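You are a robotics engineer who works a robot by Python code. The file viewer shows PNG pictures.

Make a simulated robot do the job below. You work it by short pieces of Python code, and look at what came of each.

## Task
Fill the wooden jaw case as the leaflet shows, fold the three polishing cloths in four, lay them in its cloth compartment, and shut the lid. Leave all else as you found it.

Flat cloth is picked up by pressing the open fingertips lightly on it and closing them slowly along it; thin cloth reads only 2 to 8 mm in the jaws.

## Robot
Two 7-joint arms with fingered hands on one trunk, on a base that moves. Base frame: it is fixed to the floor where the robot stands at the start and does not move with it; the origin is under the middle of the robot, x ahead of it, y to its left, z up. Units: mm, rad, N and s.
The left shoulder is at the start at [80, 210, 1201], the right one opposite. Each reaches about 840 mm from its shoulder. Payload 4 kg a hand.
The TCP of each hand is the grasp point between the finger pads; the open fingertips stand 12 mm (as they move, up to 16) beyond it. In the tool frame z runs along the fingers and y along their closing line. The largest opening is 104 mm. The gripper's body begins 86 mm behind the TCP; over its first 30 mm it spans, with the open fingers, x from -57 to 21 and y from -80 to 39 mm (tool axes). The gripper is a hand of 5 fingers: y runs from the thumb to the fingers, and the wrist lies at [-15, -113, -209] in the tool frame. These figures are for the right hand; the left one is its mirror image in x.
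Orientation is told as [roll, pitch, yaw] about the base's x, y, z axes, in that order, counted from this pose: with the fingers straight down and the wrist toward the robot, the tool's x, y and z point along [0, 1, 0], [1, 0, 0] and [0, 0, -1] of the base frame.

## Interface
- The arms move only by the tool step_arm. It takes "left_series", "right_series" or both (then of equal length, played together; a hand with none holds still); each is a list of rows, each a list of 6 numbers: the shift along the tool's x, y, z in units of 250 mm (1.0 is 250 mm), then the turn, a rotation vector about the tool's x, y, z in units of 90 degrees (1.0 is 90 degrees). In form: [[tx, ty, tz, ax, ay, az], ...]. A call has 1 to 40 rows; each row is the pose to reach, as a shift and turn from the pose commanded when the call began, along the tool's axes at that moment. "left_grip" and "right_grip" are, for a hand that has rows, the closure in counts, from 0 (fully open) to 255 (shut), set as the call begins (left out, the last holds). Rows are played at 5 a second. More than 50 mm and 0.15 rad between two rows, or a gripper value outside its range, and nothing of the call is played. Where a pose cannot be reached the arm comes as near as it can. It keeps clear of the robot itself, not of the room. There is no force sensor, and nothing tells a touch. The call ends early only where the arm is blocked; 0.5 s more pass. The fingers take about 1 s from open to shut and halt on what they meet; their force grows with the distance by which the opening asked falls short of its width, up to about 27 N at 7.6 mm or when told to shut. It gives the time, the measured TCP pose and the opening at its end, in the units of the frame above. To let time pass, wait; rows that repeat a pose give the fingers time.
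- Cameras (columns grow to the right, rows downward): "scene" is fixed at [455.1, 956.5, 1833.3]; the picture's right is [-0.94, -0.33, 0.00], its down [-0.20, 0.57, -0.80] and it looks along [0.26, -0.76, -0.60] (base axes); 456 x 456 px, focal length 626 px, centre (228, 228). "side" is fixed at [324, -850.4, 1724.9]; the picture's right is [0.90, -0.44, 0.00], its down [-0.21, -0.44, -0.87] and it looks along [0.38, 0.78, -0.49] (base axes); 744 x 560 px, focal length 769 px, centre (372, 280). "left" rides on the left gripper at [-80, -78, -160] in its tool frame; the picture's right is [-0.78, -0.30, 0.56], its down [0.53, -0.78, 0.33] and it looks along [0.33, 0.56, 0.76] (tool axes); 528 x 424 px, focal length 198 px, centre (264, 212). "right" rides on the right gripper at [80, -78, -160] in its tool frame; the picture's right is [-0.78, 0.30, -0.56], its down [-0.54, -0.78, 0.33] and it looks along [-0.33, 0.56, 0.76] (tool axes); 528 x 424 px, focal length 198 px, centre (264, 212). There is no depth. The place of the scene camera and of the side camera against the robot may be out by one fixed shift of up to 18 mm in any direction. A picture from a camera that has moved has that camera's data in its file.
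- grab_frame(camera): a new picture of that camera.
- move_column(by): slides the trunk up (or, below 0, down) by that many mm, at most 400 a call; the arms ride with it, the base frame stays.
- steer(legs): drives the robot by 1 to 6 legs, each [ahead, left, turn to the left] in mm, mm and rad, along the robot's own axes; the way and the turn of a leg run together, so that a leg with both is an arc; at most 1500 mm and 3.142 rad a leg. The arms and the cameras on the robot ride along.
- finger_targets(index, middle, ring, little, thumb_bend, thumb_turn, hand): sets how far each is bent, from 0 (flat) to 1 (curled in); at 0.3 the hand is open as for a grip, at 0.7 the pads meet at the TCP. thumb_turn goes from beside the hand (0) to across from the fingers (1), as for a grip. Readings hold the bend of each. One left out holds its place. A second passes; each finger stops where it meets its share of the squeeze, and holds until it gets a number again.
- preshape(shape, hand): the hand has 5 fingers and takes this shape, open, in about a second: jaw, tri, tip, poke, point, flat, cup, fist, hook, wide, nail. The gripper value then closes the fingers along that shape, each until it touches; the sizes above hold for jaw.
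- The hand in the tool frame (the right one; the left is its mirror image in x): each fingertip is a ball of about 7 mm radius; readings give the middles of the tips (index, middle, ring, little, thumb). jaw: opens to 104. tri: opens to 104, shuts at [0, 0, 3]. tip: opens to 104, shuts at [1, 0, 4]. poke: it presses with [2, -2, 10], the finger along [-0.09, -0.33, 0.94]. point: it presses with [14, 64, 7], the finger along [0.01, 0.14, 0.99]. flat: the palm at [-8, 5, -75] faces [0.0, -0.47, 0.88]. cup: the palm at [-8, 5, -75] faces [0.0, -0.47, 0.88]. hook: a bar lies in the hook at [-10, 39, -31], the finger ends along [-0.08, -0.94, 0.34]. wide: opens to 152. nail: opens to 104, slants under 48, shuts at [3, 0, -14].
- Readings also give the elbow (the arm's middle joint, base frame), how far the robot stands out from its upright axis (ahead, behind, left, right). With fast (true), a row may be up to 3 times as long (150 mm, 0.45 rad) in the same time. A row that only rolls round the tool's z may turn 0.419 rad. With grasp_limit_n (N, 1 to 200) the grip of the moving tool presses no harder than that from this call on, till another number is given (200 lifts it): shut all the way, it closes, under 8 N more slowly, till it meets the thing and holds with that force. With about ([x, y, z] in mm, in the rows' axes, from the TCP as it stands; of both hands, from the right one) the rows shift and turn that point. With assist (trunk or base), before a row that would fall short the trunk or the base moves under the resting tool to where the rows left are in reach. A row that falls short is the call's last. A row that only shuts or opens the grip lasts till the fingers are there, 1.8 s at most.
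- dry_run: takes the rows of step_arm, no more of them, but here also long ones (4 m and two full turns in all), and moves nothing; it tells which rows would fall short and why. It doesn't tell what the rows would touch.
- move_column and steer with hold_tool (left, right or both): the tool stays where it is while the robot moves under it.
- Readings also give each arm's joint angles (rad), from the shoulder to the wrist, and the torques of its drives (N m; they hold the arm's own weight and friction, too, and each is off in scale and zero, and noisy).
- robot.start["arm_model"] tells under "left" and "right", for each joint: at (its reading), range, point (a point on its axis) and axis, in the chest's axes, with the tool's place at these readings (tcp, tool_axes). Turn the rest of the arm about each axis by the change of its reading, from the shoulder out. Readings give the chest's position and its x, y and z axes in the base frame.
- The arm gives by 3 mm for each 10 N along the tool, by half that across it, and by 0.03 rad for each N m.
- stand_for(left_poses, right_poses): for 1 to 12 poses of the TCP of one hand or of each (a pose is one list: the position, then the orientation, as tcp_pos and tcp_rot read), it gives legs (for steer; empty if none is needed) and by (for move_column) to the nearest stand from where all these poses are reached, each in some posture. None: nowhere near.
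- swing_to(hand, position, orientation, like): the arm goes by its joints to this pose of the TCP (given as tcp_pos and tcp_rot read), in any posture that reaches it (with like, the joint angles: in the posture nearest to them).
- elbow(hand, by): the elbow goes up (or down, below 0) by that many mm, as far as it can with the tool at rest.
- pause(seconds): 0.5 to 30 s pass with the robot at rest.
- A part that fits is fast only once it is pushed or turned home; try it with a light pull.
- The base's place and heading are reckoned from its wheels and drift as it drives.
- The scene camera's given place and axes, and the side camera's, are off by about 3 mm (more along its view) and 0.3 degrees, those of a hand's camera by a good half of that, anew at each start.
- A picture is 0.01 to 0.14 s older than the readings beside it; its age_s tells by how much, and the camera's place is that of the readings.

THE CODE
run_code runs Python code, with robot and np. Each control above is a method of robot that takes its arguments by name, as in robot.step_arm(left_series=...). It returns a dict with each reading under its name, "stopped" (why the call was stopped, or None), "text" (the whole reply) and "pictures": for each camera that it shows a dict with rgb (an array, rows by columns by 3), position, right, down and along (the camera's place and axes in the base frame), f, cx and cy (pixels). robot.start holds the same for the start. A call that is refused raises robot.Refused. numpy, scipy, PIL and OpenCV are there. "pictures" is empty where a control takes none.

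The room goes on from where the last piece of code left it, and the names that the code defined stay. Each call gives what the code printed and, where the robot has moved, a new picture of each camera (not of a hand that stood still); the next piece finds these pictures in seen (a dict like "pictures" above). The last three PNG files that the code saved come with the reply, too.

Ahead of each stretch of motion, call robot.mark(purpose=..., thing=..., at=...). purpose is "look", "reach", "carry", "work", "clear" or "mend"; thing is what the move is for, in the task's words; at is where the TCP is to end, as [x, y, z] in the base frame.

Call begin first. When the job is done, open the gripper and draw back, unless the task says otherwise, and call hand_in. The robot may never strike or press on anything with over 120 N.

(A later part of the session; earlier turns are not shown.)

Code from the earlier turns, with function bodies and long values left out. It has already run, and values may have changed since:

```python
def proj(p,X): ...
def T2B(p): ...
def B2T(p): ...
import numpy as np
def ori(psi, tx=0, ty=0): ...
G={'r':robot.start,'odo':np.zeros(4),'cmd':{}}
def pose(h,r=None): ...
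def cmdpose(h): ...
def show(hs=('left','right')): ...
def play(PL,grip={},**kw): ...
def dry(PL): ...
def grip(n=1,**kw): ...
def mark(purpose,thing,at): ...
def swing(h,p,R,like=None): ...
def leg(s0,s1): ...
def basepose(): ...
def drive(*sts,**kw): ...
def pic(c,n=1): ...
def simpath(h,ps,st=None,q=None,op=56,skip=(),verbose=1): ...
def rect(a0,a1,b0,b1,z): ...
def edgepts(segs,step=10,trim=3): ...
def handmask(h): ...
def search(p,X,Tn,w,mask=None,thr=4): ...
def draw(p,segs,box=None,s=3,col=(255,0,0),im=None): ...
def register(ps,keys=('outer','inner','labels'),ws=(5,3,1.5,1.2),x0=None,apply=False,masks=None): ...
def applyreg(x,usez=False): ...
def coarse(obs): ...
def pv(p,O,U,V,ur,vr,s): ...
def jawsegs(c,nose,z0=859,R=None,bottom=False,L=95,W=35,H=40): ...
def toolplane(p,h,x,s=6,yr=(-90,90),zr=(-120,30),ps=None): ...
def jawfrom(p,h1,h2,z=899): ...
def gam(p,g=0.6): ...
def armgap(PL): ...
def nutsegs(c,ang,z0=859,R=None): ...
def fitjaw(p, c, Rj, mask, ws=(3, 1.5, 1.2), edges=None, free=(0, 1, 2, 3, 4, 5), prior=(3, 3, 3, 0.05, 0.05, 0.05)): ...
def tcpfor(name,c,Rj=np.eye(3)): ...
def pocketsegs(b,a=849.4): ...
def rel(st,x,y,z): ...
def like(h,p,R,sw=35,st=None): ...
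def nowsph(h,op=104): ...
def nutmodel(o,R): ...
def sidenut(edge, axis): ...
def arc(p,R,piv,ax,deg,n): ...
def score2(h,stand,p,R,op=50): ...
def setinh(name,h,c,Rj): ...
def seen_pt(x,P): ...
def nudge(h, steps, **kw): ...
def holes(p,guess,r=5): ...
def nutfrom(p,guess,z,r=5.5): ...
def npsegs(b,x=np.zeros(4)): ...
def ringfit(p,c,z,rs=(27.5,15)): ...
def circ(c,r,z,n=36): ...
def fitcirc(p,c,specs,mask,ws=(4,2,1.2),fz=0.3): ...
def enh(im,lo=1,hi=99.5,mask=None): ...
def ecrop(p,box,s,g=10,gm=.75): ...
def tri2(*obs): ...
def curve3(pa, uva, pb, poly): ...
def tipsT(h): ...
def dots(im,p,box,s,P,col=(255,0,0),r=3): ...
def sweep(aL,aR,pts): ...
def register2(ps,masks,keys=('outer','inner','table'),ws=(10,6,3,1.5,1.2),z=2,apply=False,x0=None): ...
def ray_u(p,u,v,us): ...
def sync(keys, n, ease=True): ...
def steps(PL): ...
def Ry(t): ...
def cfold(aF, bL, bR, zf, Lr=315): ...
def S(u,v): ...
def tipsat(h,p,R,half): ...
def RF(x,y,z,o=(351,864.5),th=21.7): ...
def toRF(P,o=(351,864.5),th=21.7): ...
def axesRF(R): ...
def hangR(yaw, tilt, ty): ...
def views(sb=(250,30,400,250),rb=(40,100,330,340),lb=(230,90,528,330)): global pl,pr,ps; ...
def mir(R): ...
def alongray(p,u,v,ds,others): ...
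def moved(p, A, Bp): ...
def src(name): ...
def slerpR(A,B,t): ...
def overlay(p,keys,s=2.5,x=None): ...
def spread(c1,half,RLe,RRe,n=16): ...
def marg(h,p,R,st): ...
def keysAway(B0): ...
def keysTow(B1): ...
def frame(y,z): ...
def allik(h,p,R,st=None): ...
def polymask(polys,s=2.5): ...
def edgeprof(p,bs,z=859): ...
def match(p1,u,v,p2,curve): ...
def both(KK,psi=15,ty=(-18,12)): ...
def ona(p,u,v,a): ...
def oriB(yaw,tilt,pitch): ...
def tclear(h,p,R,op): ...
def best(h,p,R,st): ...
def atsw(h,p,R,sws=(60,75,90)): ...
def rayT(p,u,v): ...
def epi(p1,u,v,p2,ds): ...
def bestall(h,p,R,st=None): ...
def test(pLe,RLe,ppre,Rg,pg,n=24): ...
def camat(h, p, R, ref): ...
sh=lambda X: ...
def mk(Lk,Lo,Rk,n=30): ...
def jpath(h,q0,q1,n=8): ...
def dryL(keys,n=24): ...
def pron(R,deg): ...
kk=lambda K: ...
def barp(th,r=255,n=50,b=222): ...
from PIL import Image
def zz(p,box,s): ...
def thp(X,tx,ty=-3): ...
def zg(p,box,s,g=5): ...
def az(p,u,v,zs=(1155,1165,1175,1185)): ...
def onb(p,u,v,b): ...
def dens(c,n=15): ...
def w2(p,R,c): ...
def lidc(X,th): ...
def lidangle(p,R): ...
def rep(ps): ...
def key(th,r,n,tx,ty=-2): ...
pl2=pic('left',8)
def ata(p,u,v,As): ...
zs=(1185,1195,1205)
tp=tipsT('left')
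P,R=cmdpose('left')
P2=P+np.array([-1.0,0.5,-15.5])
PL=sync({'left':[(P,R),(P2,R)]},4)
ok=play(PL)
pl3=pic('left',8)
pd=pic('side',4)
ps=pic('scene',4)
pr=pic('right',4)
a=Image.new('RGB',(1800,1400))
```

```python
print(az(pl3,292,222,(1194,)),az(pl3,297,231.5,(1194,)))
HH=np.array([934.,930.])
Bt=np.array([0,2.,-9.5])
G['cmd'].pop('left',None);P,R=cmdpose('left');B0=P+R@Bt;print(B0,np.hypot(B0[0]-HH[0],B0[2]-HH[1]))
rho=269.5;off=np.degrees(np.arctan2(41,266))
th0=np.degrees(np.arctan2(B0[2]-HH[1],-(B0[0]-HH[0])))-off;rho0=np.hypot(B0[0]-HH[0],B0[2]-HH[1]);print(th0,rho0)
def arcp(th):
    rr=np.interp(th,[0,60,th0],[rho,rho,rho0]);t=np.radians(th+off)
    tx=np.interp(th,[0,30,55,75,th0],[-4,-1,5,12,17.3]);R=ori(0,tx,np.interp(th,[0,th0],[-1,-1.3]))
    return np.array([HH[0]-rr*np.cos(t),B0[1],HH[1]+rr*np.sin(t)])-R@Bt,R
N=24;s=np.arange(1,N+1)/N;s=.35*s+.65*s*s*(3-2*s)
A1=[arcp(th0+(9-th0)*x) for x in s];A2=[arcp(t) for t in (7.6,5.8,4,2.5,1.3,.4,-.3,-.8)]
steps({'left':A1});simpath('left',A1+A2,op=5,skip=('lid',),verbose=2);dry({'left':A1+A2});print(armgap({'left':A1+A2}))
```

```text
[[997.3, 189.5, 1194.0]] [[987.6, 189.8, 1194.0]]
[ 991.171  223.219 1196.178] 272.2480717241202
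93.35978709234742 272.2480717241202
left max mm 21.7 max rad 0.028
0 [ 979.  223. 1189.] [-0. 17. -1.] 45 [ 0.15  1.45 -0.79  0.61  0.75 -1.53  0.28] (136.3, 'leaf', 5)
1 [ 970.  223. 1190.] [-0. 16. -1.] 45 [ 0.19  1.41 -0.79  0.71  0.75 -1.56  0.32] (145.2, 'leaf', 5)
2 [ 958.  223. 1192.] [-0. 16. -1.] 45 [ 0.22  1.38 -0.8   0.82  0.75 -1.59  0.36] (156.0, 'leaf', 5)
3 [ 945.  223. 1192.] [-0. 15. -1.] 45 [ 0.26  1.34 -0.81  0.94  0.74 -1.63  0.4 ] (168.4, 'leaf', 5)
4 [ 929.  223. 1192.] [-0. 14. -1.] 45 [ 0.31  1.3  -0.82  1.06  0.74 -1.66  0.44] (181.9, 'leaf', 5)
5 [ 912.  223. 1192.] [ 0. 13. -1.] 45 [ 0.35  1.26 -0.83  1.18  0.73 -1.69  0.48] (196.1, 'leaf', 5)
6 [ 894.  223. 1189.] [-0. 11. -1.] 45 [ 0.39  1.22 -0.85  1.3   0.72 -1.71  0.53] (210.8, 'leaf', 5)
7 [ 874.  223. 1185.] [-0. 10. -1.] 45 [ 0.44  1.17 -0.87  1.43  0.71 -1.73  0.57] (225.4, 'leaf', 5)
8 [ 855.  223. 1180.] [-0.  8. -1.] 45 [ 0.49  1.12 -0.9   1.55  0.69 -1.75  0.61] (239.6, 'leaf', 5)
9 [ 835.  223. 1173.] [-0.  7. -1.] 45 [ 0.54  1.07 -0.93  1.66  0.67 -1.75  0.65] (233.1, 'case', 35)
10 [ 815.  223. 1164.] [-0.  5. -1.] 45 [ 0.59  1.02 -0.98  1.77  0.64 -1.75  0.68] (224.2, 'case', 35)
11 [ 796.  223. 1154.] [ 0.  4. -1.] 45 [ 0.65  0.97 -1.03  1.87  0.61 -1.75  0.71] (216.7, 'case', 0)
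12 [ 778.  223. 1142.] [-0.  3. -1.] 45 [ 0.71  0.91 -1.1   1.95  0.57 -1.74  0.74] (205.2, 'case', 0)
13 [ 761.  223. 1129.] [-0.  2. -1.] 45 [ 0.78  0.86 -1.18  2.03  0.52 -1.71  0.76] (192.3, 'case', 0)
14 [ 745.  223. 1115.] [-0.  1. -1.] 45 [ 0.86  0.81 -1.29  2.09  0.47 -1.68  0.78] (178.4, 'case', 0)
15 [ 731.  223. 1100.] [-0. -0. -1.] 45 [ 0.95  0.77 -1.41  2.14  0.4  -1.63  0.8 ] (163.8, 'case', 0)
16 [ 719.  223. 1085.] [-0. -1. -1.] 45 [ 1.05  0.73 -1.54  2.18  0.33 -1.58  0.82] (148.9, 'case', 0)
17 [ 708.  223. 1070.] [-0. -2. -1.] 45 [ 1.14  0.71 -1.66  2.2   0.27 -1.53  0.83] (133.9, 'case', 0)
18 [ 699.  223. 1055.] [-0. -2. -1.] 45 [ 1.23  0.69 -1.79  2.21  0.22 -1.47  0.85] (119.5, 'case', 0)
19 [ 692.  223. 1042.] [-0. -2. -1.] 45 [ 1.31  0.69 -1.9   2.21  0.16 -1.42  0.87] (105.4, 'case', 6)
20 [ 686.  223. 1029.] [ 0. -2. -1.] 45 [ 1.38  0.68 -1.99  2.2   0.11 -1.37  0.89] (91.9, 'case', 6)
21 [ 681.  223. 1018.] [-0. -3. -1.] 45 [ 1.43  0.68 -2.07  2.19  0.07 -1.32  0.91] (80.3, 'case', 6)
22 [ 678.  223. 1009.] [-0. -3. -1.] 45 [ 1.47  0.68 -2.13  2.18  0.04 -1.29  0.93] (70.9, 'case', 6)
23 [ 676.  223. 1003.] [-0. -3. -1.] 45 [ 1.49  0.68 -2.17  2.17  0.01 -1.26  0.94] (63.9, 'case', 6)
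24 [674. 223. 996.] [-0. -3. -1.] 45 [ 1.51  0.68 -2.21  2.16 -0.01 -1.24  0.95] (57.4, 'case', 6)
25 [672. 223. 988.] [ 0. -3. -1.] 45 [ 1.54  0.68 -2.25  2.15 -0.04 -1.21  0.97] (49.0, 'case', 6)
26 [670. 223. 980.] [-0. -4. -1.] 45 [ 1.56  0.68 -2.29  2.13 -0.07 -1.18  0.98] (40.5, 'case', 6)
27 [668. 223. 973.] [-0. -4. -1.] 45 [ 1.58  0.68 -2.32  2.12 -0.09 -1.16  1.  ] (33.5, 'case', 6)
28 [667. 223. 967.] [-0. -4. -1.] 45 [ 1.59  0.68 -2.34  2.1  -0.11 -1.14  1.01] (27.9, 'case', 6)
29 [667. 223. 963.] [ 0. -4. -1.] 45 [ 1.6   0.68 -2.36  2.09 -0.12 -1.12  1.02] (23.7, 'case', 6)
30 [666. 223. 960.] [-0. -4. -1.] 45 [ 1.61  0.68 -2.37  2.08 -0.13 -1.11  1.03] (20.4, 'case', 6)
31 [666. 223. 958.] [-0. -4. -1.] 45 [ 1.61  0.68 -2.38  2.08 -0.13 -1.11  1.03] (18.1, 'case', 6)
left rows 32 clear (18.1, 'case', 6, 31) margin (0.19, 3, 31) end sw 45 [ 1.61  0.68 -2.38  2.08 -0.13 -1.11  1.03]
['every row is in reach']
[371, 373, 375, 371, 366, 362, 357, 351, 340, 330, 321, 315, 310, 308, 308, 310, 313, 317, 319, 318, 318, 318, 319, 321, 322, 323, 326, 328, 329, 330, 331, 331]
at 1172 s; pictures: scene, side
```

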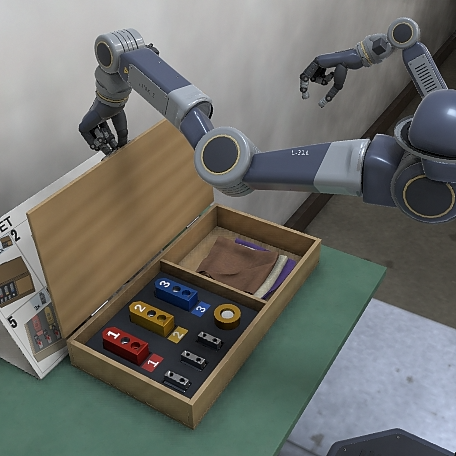

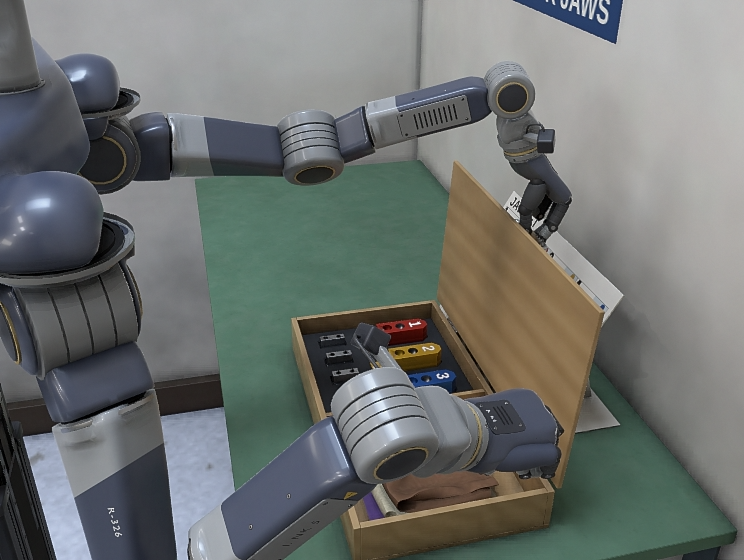

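```python
pdA,psA,prA=pd,ps,pr
def arcp(th):
    rr=np.interp(th,[0,60,th0],[rho,rho+.5,rho0]);t=np.radians(th+off)
    tx=np.interp(th,[0,30,55,75,th0],[-1,1,5.5,12,17.3]);R=ori(0,tx,np.interp(th,[0,th0],[-1,-1.3]))
    return np.array([HH[0]-rr*np.cos(t),B0[1],HH[1]+rr*np.sin(t)])-R@Bt,R
A1=[arcp(th0+(9-th0)*x) for x in s]
mark('work','lid of the jaw case',arcp(0)[0])
ok=play({'left':A1});show(['left']);print(A1[-1][0].round(1),G['r']['left_bend'],G['r']['left_fingertips'],G['r']['left_joint torques'])
pl4=pic('left',4);pd=pic('side',4);ps=pic('scene',4);pr=pic('right',4)
Image.fromarray(pr['rgb']).resize((1056,848),Image.LANCZOS).save('/tmp/r.png')
a=Image.new('RGB',(1800,900));a.paste(zz(ps,(40,160,340,460),3),(0,0));a.paste(zz(pd,(270,260,570,560),3),(900,0));a.save('/tmp/s.png')
```

```text
left joints allow a turn about the tool's z of: [4.189, -1.92]
t 1177.3 stopped None stand [ 295.8   67.7    0.2 1370.6]
left [ 679.4  224.9 1014.6] [ 0.  -0.7 -0.7] open 0.0 tri q [1.56, 0.503, -2.059, 2.178, 0.054, -1.367, 0.688] elb [ 353.  430. 1113.]
[ 675.3  223.  1002.7] [0.68, 0.71, 1.0, 1.0, 0.75, 1.0] [[-11.6, 8.0, 3.8], [6.7, 2.7, 3.3], [25.9, -4.8, -64.5], [36.2, -5.7, -70.6], [-3.1, -0.4, 0.9]] [-0.12, 3.42, 1.46, 4.75, -0.05, -0.38, 0.0]
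at 1177 s; pictures: scene, left, side, r.png, s.png
```

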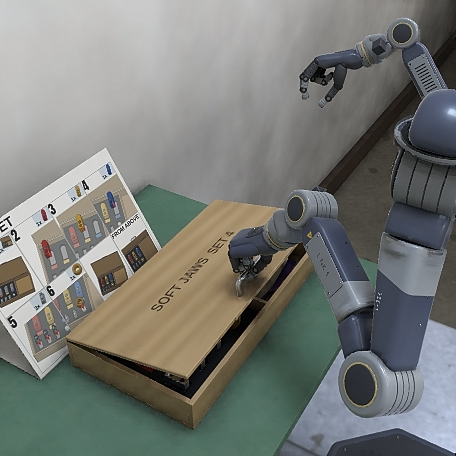

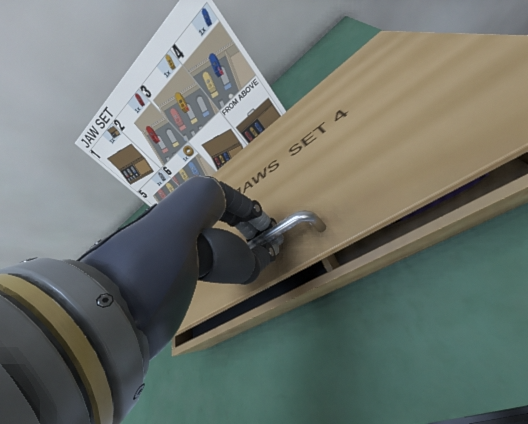

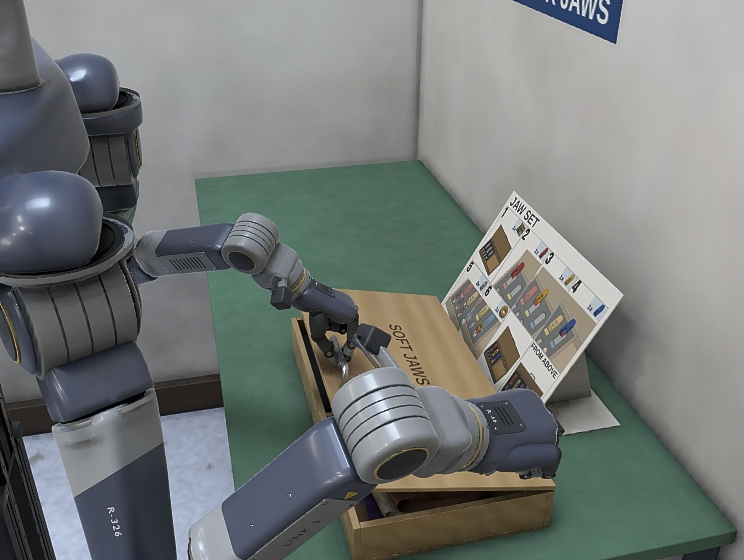

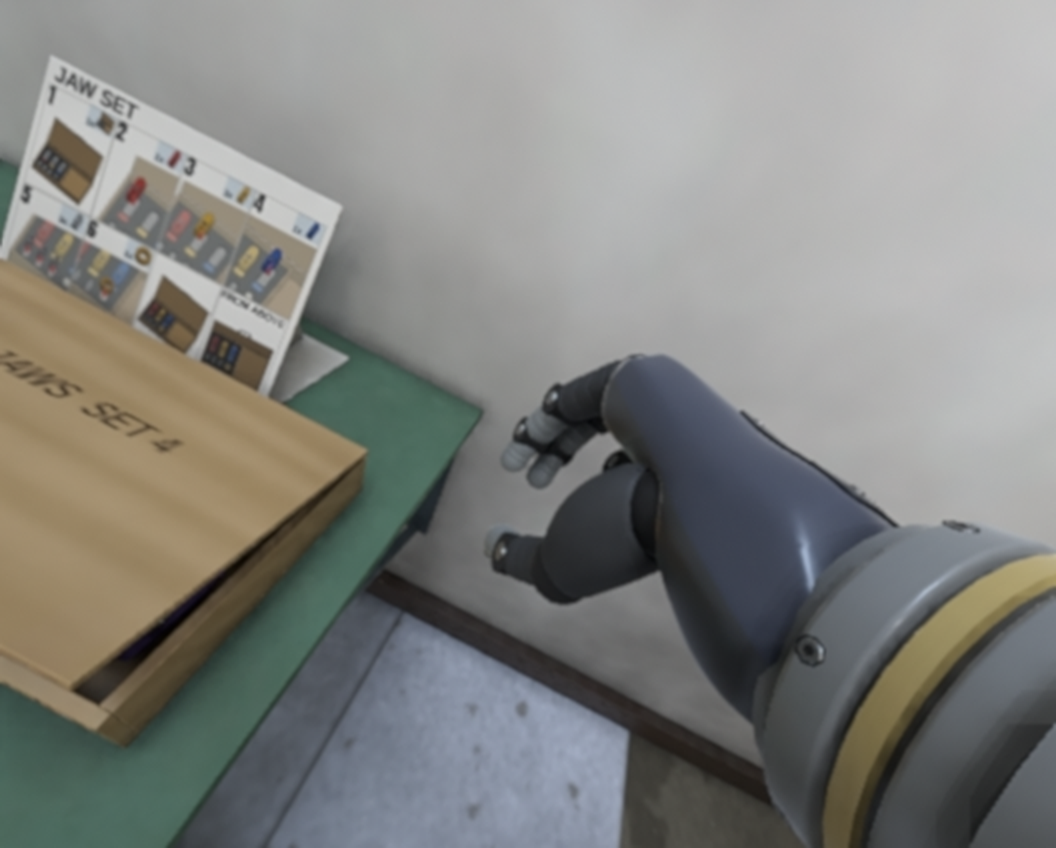

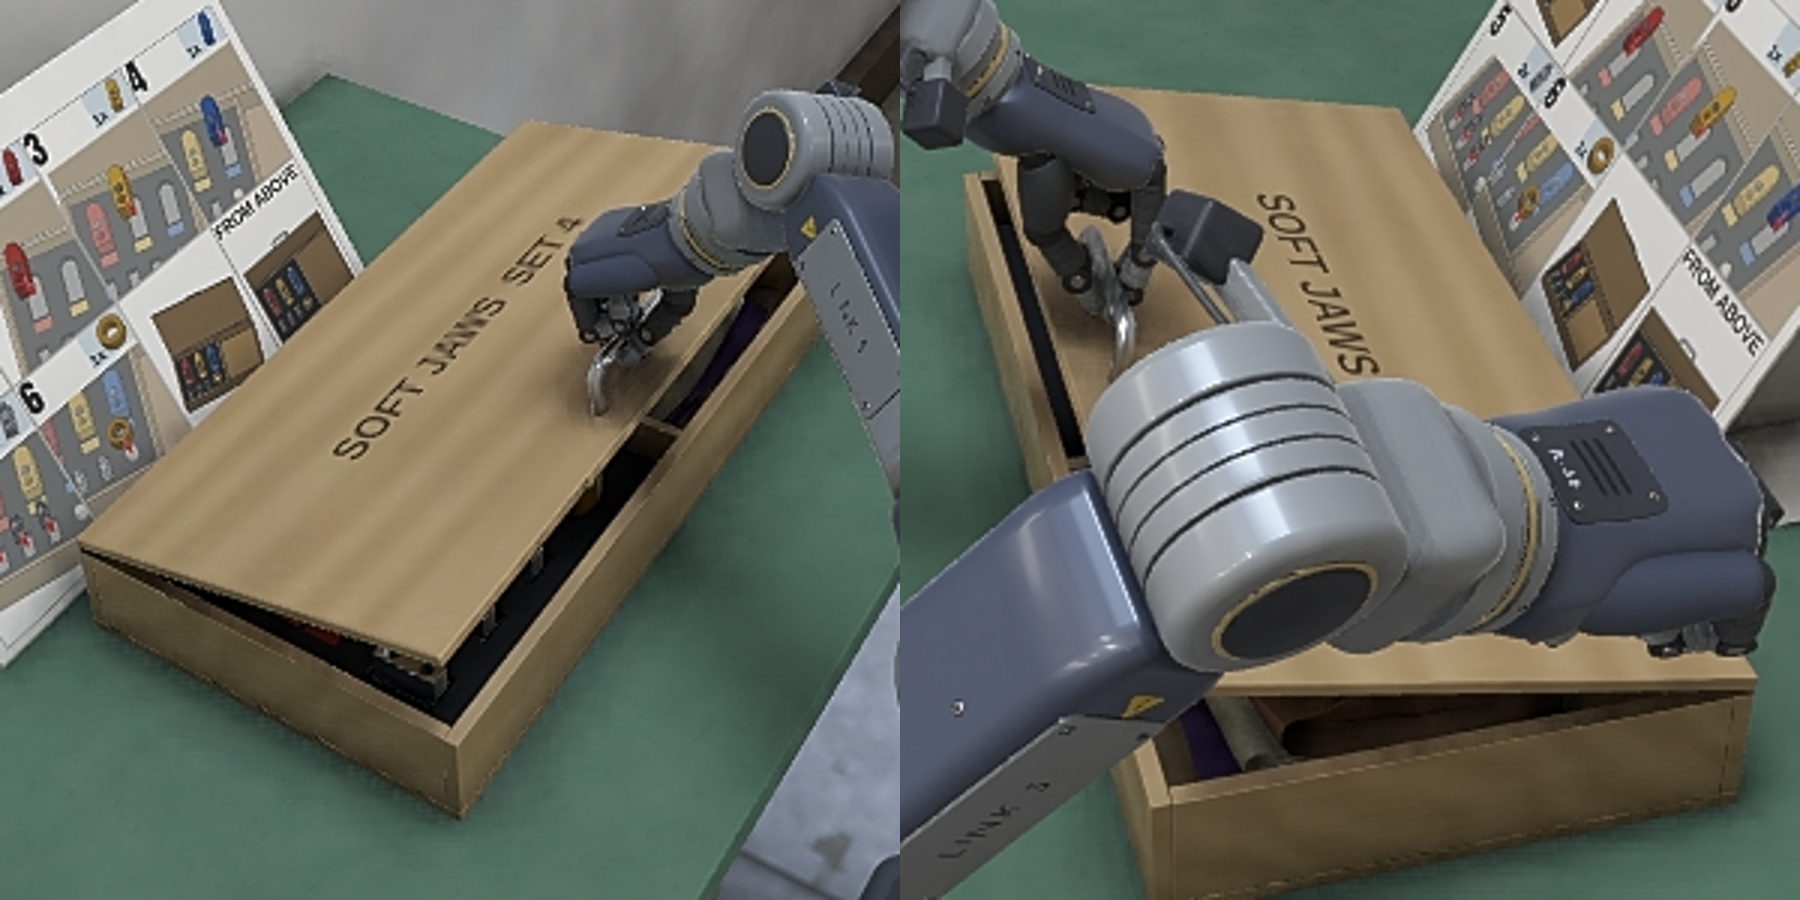

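```python
r=robot.grab_frame(camera='side');print(r['text'][:900])
pd=pic('side',6);ps=pic('scene',6);pr=pic('right',6)
a=Image.new('RGB',(1900,1400));a.paste(zg(ps,(55,320,215,435),6,10),(0,0));a.paste(zg(psA,(55,320,215,435),6,10),(0,700));a.paste(zg(pd,(340,460,570,560),4,10),(970,0));a.paste(zg(pdA,(340,460,570,560),4,10),(970,400));a.paste(zg(pr,(0,300,120,380),7,10),(970,820));a.save('/tmp/s.png')
```

```text
taken
at 1177 s; pictures: s.png
```

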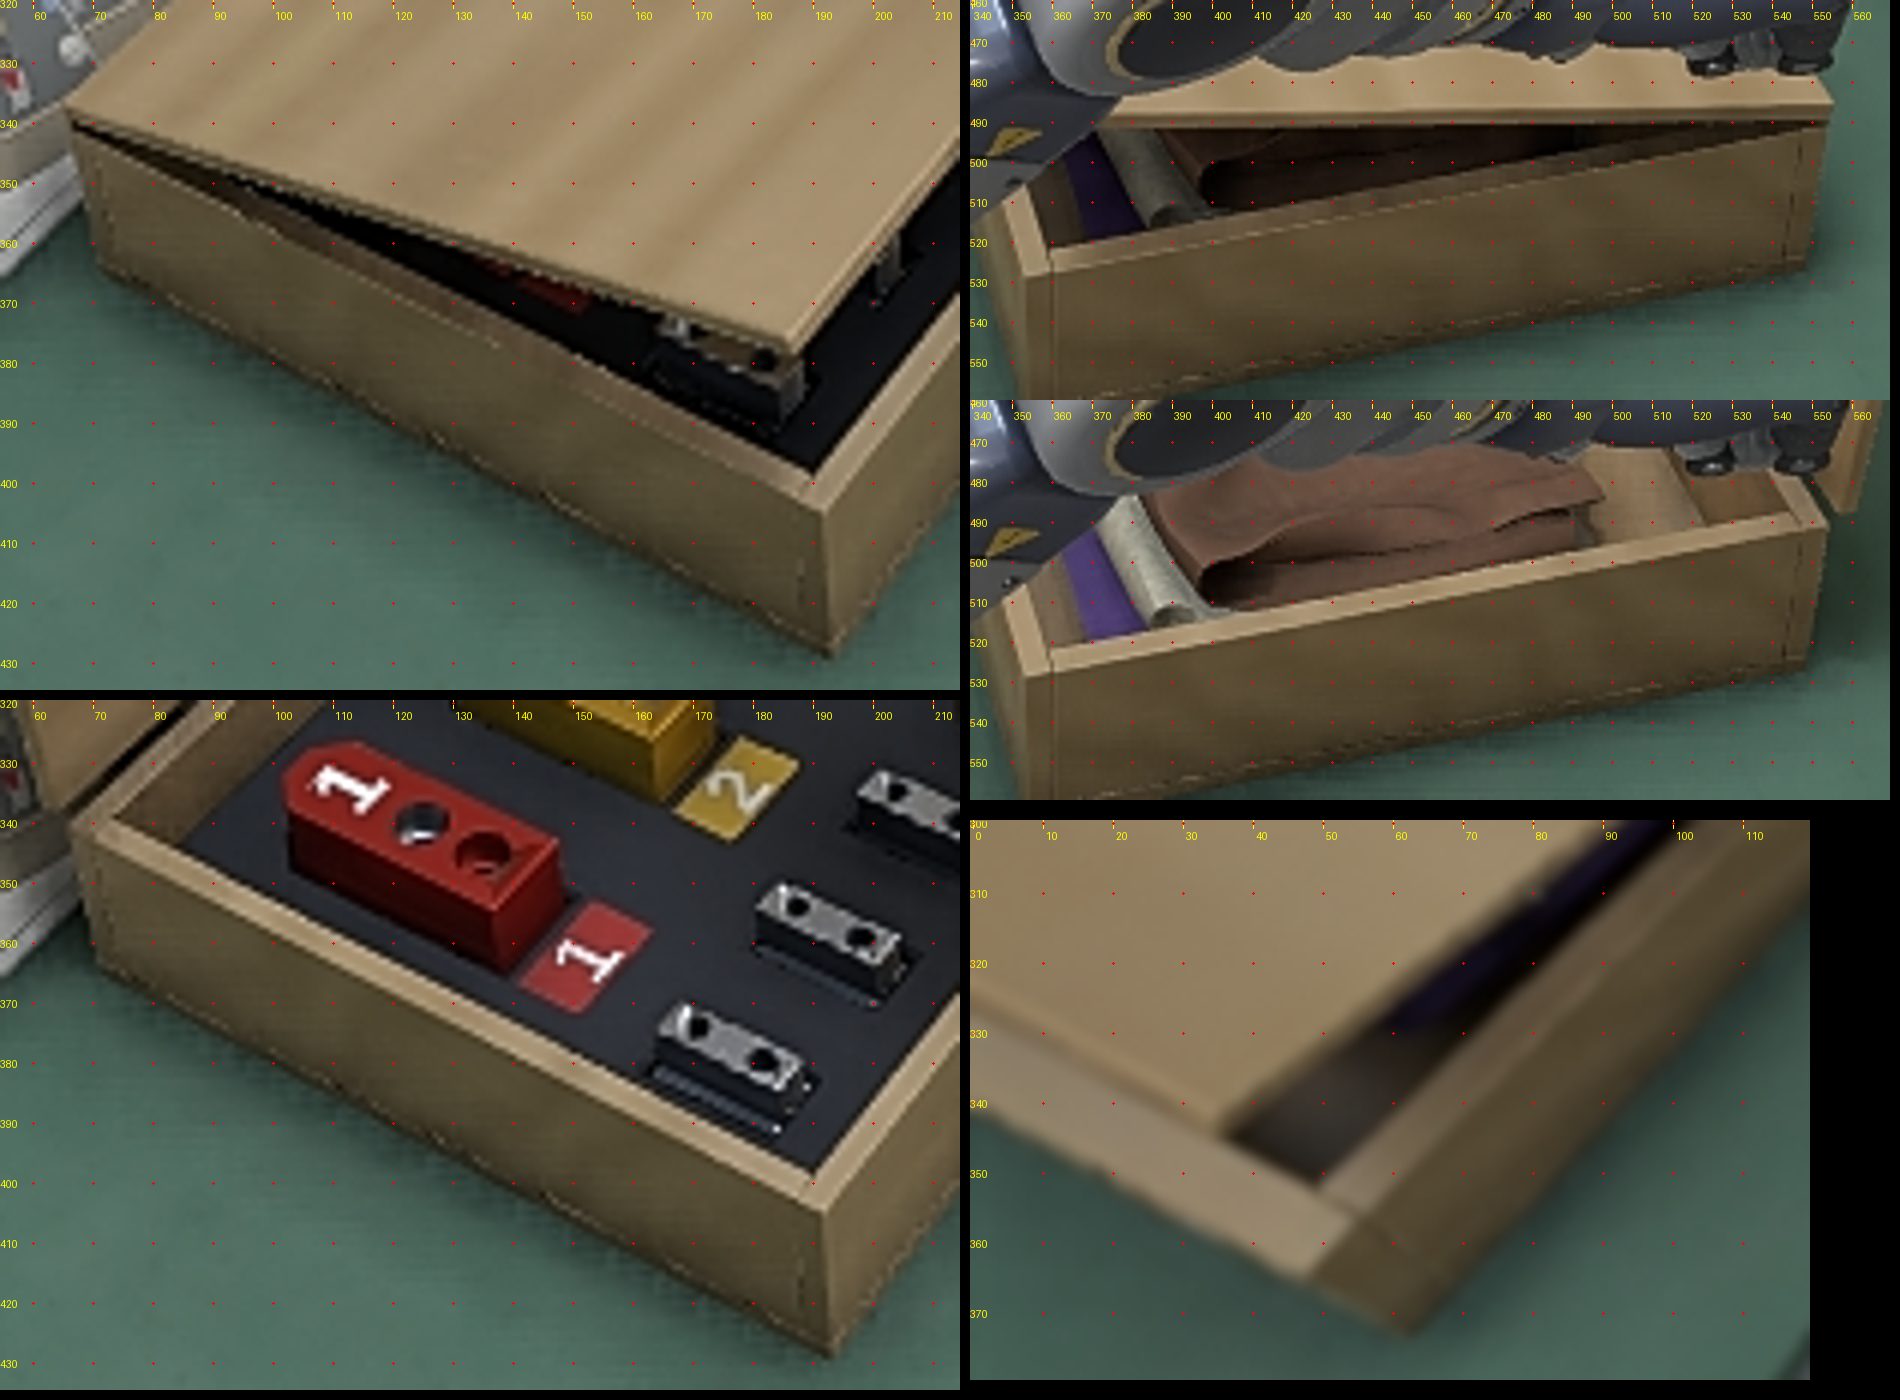

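```python
print(onb(ps,191.5,404.5,493),onb(ps,186,378.5,493),onb(ps,186,375.5,493),onb(pr,36.5,345,-49.5),onb(pr,47,364,-49.5))
pl4=pic('left',2);P,R=pose('left');print(B2T(pl4['position']),P+R@np.array([-80,-78,-160.]),cmdpose('left')[0])
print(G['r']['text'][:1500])
print(src('rows_of'));print(src('cmdpose'))
```

```text
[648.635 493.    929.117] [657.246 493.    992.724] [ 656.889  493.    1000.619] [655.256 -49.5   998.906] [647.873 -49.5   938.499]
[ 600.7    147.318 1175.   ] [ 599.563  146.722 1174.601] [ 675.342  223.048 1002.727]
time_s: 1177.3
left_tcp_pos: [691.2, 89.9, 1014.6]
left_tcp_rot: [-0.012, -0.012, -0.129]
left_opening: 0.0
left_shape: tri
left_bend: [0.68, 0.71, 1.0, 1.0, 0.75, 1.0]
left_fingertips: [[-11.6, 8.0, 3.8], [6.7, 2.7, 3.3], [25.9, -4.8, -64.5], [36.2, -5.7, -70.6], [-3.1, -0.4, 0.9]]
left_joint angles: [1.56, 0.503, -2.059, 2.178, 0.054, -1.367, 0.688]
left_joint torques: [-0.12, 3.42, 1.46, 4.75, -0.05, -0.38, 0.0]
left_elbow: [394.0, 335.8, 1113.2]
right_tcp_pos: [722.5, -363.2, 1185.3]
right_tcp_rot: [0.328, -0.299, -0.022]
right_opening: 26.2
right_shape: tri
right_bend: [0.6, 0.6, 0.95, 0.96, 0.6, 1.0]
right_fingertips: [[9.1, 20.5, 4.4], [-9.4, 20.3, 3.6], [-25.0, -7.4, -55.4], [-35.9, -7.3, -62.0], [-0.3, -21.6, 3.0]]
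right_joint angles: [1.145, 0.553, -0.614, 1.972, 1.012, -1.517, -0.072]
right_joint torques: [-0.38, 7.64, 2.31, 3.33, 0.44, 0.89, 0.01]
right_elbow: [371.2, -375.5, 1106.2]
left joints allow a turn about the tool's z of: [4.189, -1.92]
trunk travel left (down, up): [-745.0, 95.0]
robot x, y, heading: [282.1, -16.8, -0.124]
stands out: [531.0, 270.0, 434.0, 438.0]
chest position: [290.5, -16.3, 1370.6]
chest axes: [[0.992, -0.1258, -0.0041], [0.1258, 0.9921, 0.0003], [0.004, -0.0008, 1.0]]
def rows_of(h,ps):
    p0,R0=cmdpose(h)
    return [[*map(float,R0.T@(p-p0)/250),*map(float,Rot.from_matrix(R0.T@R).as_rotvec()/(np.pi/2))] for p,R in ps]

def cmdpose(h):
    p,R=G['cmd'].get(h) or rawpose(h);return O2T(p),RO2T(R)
at 1177 s; pictures: none, as the robot has not moved
```

```python
Pc,Rc=cmdpose('left')
def rel(th):
    t=np.radians(th+off);t0=np.radians(12.4+off)
    return Pc+np.array([-rho*(np.cos(t)-np.cos(t0))+1.5*(12.4-th)/12.4,0,rho*(np.sin(t)-np.sin(t0))]),Rc
A2=[rel(t) for t in (11,8.8,6.4,4.3,2.7,1.6,.8,.2,-.3)]
print([(p-Pc).round(1).tolist() for p,_ in A2])
mark('work','lid of the jaw case',A2[-1][0]+np.array([4,2,12]))
ok=play({'left':A2});show(['left']);print(G['r']['left_bend'],G['r']['left_fingertips'],G['r']['left_joint torques'])
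pl5=pic('left',4);pd=pic('side',6);ps=pic('scene',6);pr=pic('right',6)
a=Image.new('RGB',(1900,1400));a.paste(zg(ps,(55,320,215,435),6,10),(0,0));a.paste(zz(pl5,(160,180,400,355),4),(0,700));a.paste(zg(pd,(340,460,570,560),4,10),(970,0));a.paste(zz(pd,(280,310,400,400),4),(970,400));a.paste(zg(pr,(0,300,120,380),7,10),(970,820));a.save('/tmp/s.png')
```

```text
[[-2.1, 0.0, -6.2], [-5.2, 0.0, -16.0], [-8.1, 0.0, -26.8], [-10.2, 0.0, -36.4], [-11.6, 0.0, -43.7], [-12.5, 0.0, -48.8], [-13.0, 0.0, -52.5], [-13.4, 0.0, -55.3], [-13.7, 0.0, -57.6]]
left joints allow a turn about the tool's z of: [1.047, -2.094]
t 1179.6 stopped None stand [ 294.5   66.9    0.2 1371.5]
left [666.5 223.1 957. ] [-0.1 -0.8 -1. ] open 0.0 tri q [1.515, 0.703, -2.276, 2.068, -0.023, -1.157, 1.012] elb [ 365.  483. 1151.]
[0.67, 0.72, 1.0, 1.0, 0.75, 1.0] [[-7.6, 7.8, 5.2], [11.2, -0.4, 2.7], [25.9, -4.8, -64.5], [36.2, -5.7, -70.6], [-1.0, 2.2, 0.2]] [0.38, 5.1, 2.17, 3.8, -0.84, -0.6, 0.0]
at 1180 s; pictures: scene, left, side, s.png
```

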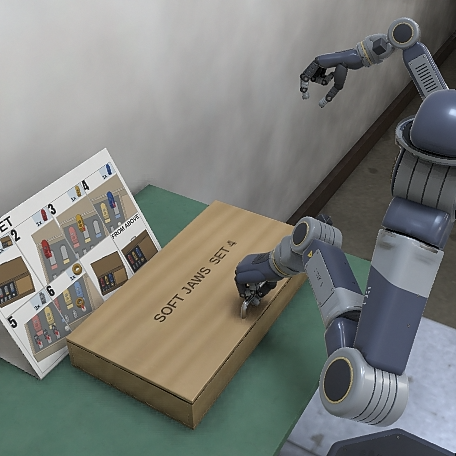

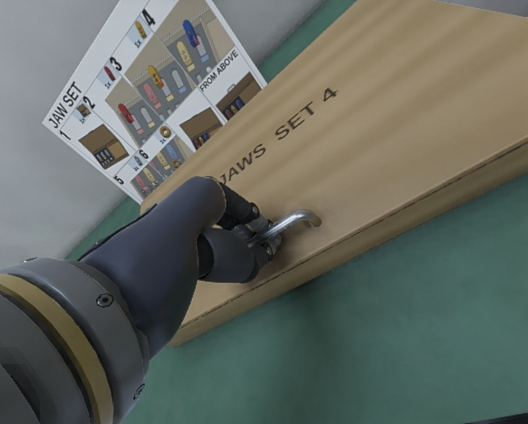

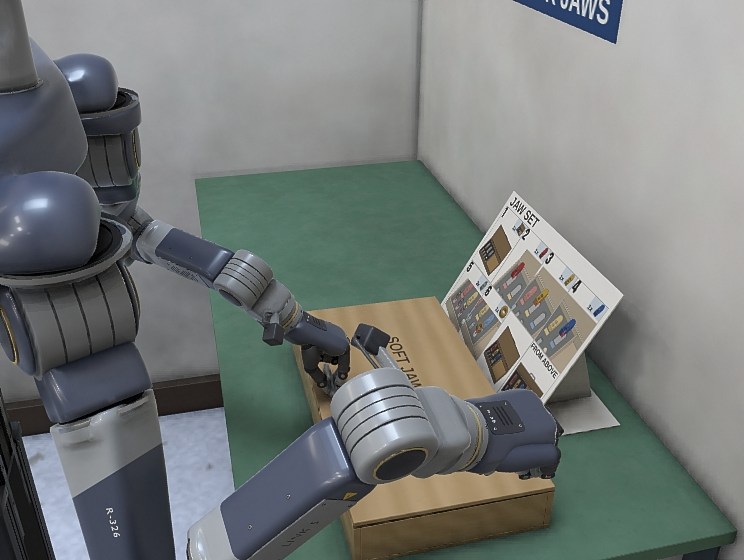

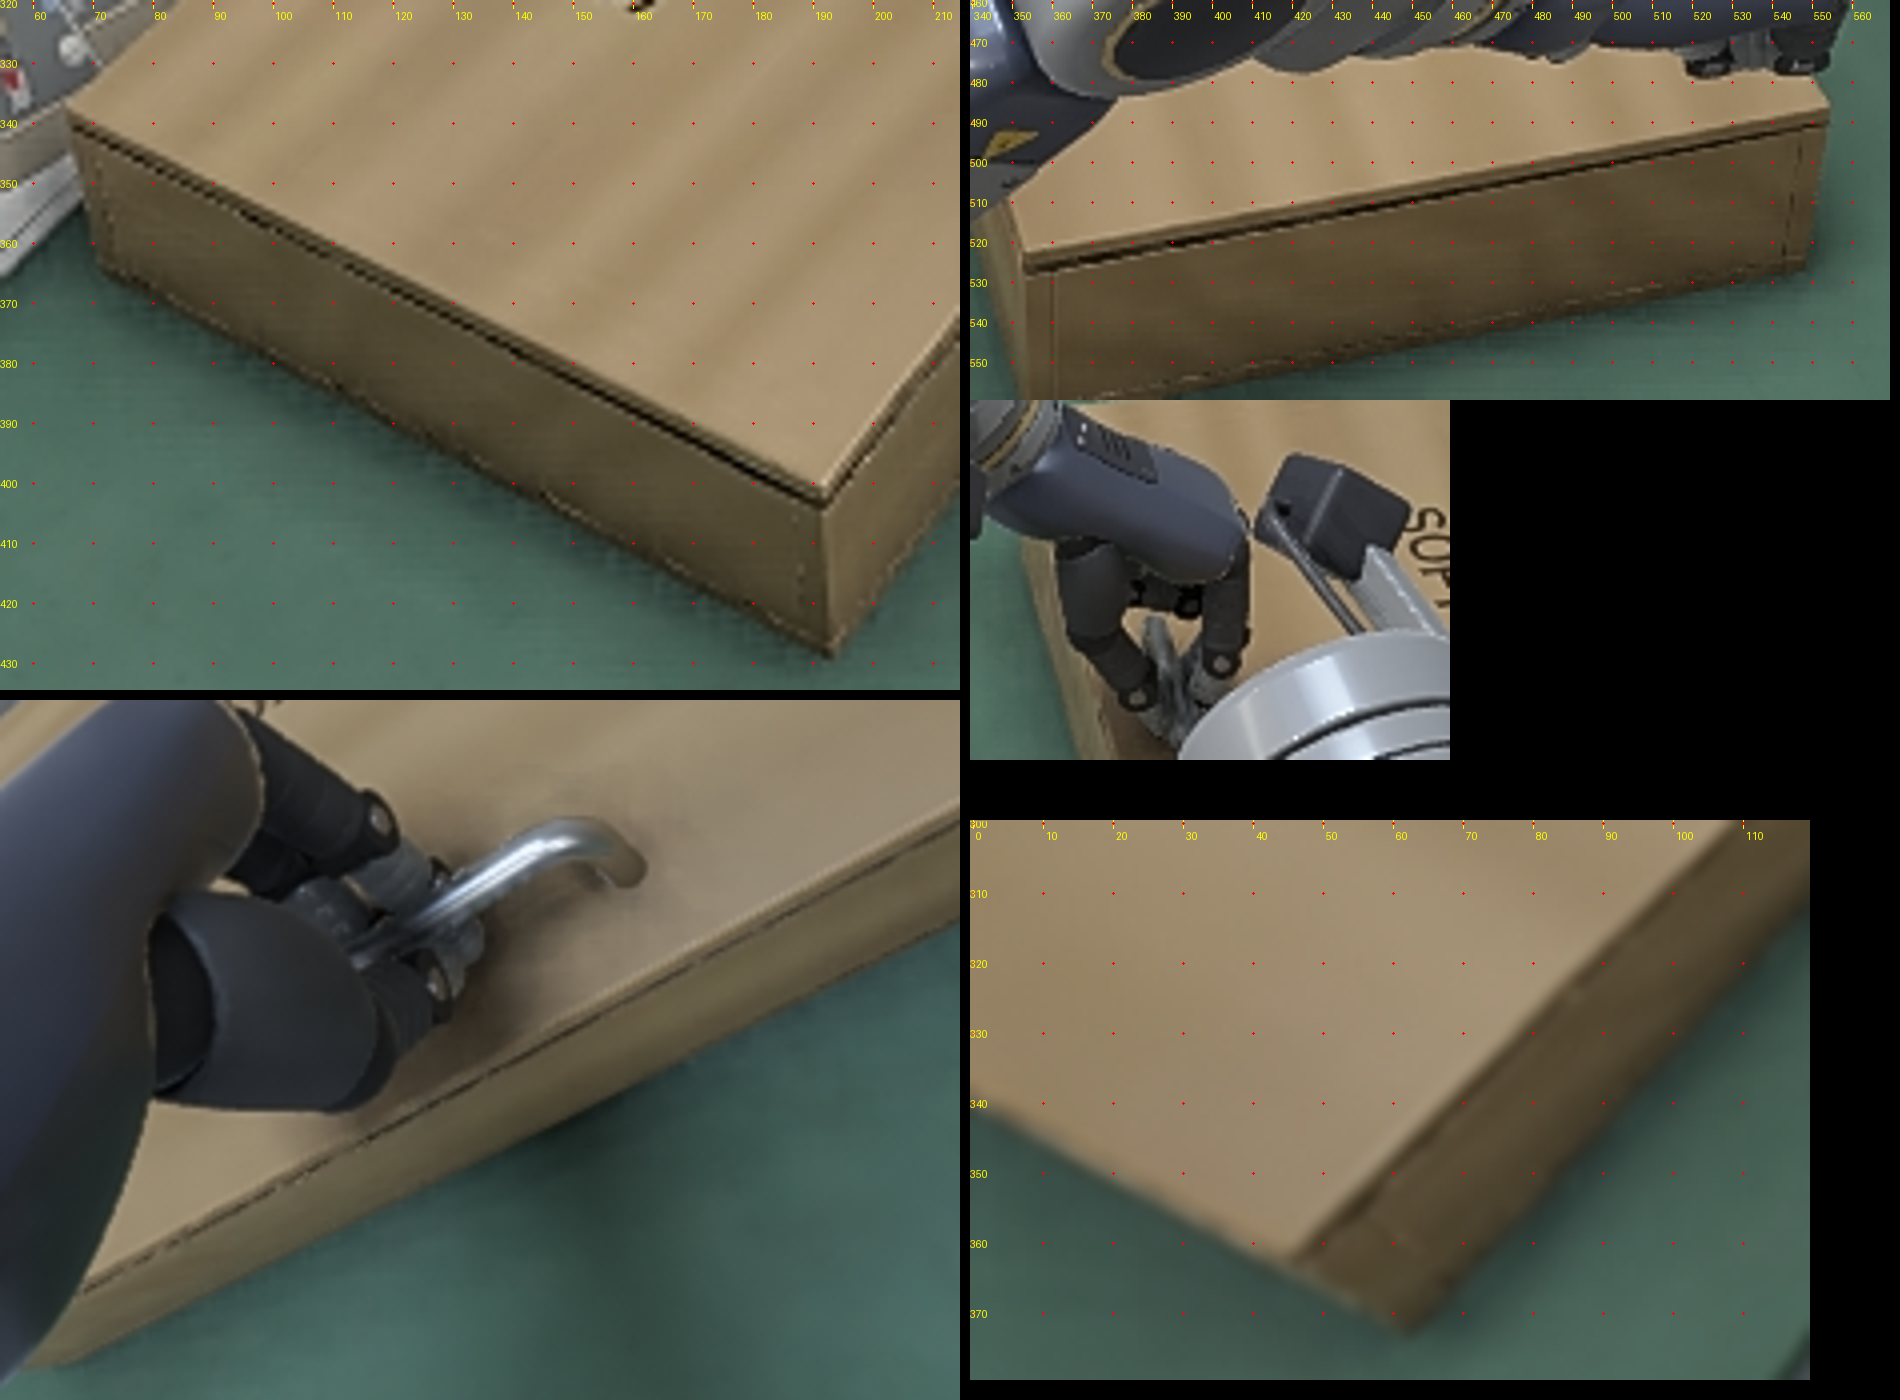

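```python
Pc,Rc=cmdpose('left');dz=Pc-pose('left')[0];print(dz)
E=np.array([735,420,1150.])+dz
ks=[(Pc+[0,0,2.],Rc),(Pc+[1,0,34.],Rc),(Pc+[12,25,92.],ori(-2,-4,-4)),(Pc+[42,115,158.],ori(-6,-11,-10)),(E,ori(-9,-16,-14))]
PL=sync({'left':ks},11);steps(PL);simpath('left',PL['left'],op=60,skip=('lid',),verbose=2);dry(PL)
```

```text
[ -4.903  -0.037 -11.906]
left max mm 53.3 max rad 0.075
0 [662. 223. 953.] [-0. -0. -1.] 48 [ 1.53  0.7  -2.31  2.06 -0.04 -1.15  1.03] (19.2, 'case', 0)
1 [662. 222. 962.] [-0. -0. -1.] 48 [ 1.52  0.71 -2.29  2.09 -0.02 -1.17  1.02] (27.3, 'case', 0)
2 [662. 223. 975.] [-0. -0. -1.] 48 [ 1.5   0.71 -2.25  2.12  0.01 -1.21  1.  ] (40.2, 'case', 0)
3 [664. 225. 995.] [-1. -2. -2.] 48 [ 1.53  0.72 -2.21  2.17  0.05 -1.22  0.95] (57.9, 'case', 6)
4 [ 669.  237. 1022.] [-2. -3. -3.] 51 [ 1.56  0.77 -2.14  2.23  0.14 -1.2   0.9 ] (81.8, 'case', 6)
5 [ 679.  264. 1053.] [-3. -6. -5.] 60 [ 1.62  0.91 -2.03  2.28  0.35 -1.1   0.83] (110.6, 'case', 6)
6 [ 693.  306. 1084.] [-5. -9. -8.] 72 [ 1.71  1.11 -1.91  2.25  0.64 -0.89  0.71] (139.3, 'case', 6)
7 [ 706.  346. 1108.] [ -6. -11. -10.] 81 [ 1.77  1.27 -1.83  2.17  0.97 -0.69  0.52] (162.0, 'case', 6)
8 [ 717.  378. 1122.] [ -7. -13. -12.] 84 [ 1.81  1.34 -1.78  2.08  1.26 -0.61  0.28] (177.0, 'case', 6)
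9 [ 725.  403. 1132.] [ -8. -15. -13.] 84 [ 1.82  1.35 -1.73  1.99  1.48 -0.6   0.06] (186.7, 'case', 6)
10 [ 730.  420. 1138.] [ -9. -16. -14.] 81 [ 1.83  1.31 -1.68  1.93  1.6  -0.65 -0.08] (193.2, 'case', 6)
left rows 11 clear (19.2, 'case', 0, 0) margin (0.03, 1, 10) end sw 81 [ 1.83  1.31 -1.68  1.93  1.6  -0.65 -0.08]
['every row is in reach']
at 1180 s; pictures: scene, side
```

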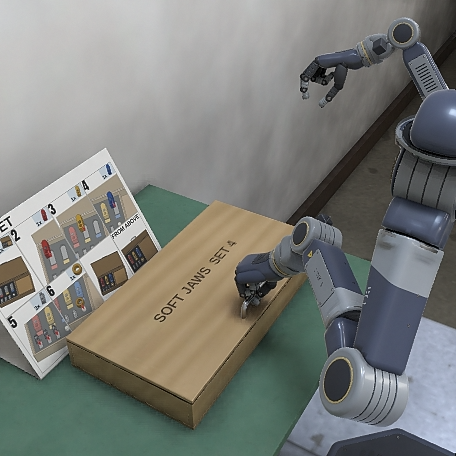

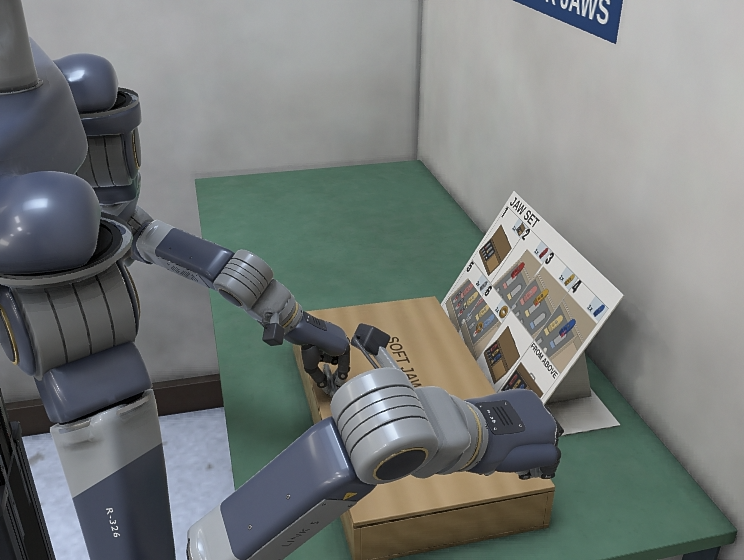

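```python
E=np.array([735,235,1175.])+dz
ks=[(Pc+[0,0,3.],Rc),(Pc+[5,1,60.],Rc),(Pc+[30,5,140.],ori(0,-3,-2)),(E,ori(0,-6,-3))]
PL=sync({'left':ks},9);PL['left']=[(Pc+[0,0,z],Rc) for z in (.5,1.,2.)]+PL['left'];steps(PL)
q=simpath('left',PL['left'],op=60,skip=('lid',))
if q is not None:
    mark('clear','lid handle of the jaw case',E-dz)
    ok=play(PL,{'left':60},grasp_limit_n=200);show(['left','right'])
    pl6=pic('left',4);pd=pic('side',6);ps=pic('scene',6);pr=pic('right',6)
    a=Image.new('RGB',(1900,900));a.paste(Image.fromarray(ps['rgb']).resize((900,900),Image.LANCZOS),(0,0));a.paste(Image.fromarray(pd['rgb']).resize((1000,753),Image.LANCZOS),(900,0));a.save('/tmp/s.png')
```

```text
left max mm 35.9 max rad 0.02
left rows 12 clear (12.9, 'case', 0, 0) margin (0.24, 3, 0) end sw 51 [ 0.98  0.94 -1.3   2.25  0.56 -1.66  0.87]
left joints allow a turn about the tool's z of: [4.014, -0.524]
t 1184.5 stopped None stand [ 292.8   68.     0.2 1371. ]
left [ 731.8  235.  1165.7] [-0.5 -6.3 -2.7] open 79.5 tri q [0.934, 0.885, -1.227, 2.241, 0.529, -1.696, 0.803] elb [ 490.  470. 1172.]
right [ 767.7 -218.8 1185.4] [ 12.  -18.   17.9] open 26.2 tri q [1.143, 0.557, -0.614, 1.97, 1.012, -1.517, -0.068] elb [ 422. -278. 1106.]
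at 1184 s; pictures: scene, left, side, s.png
```

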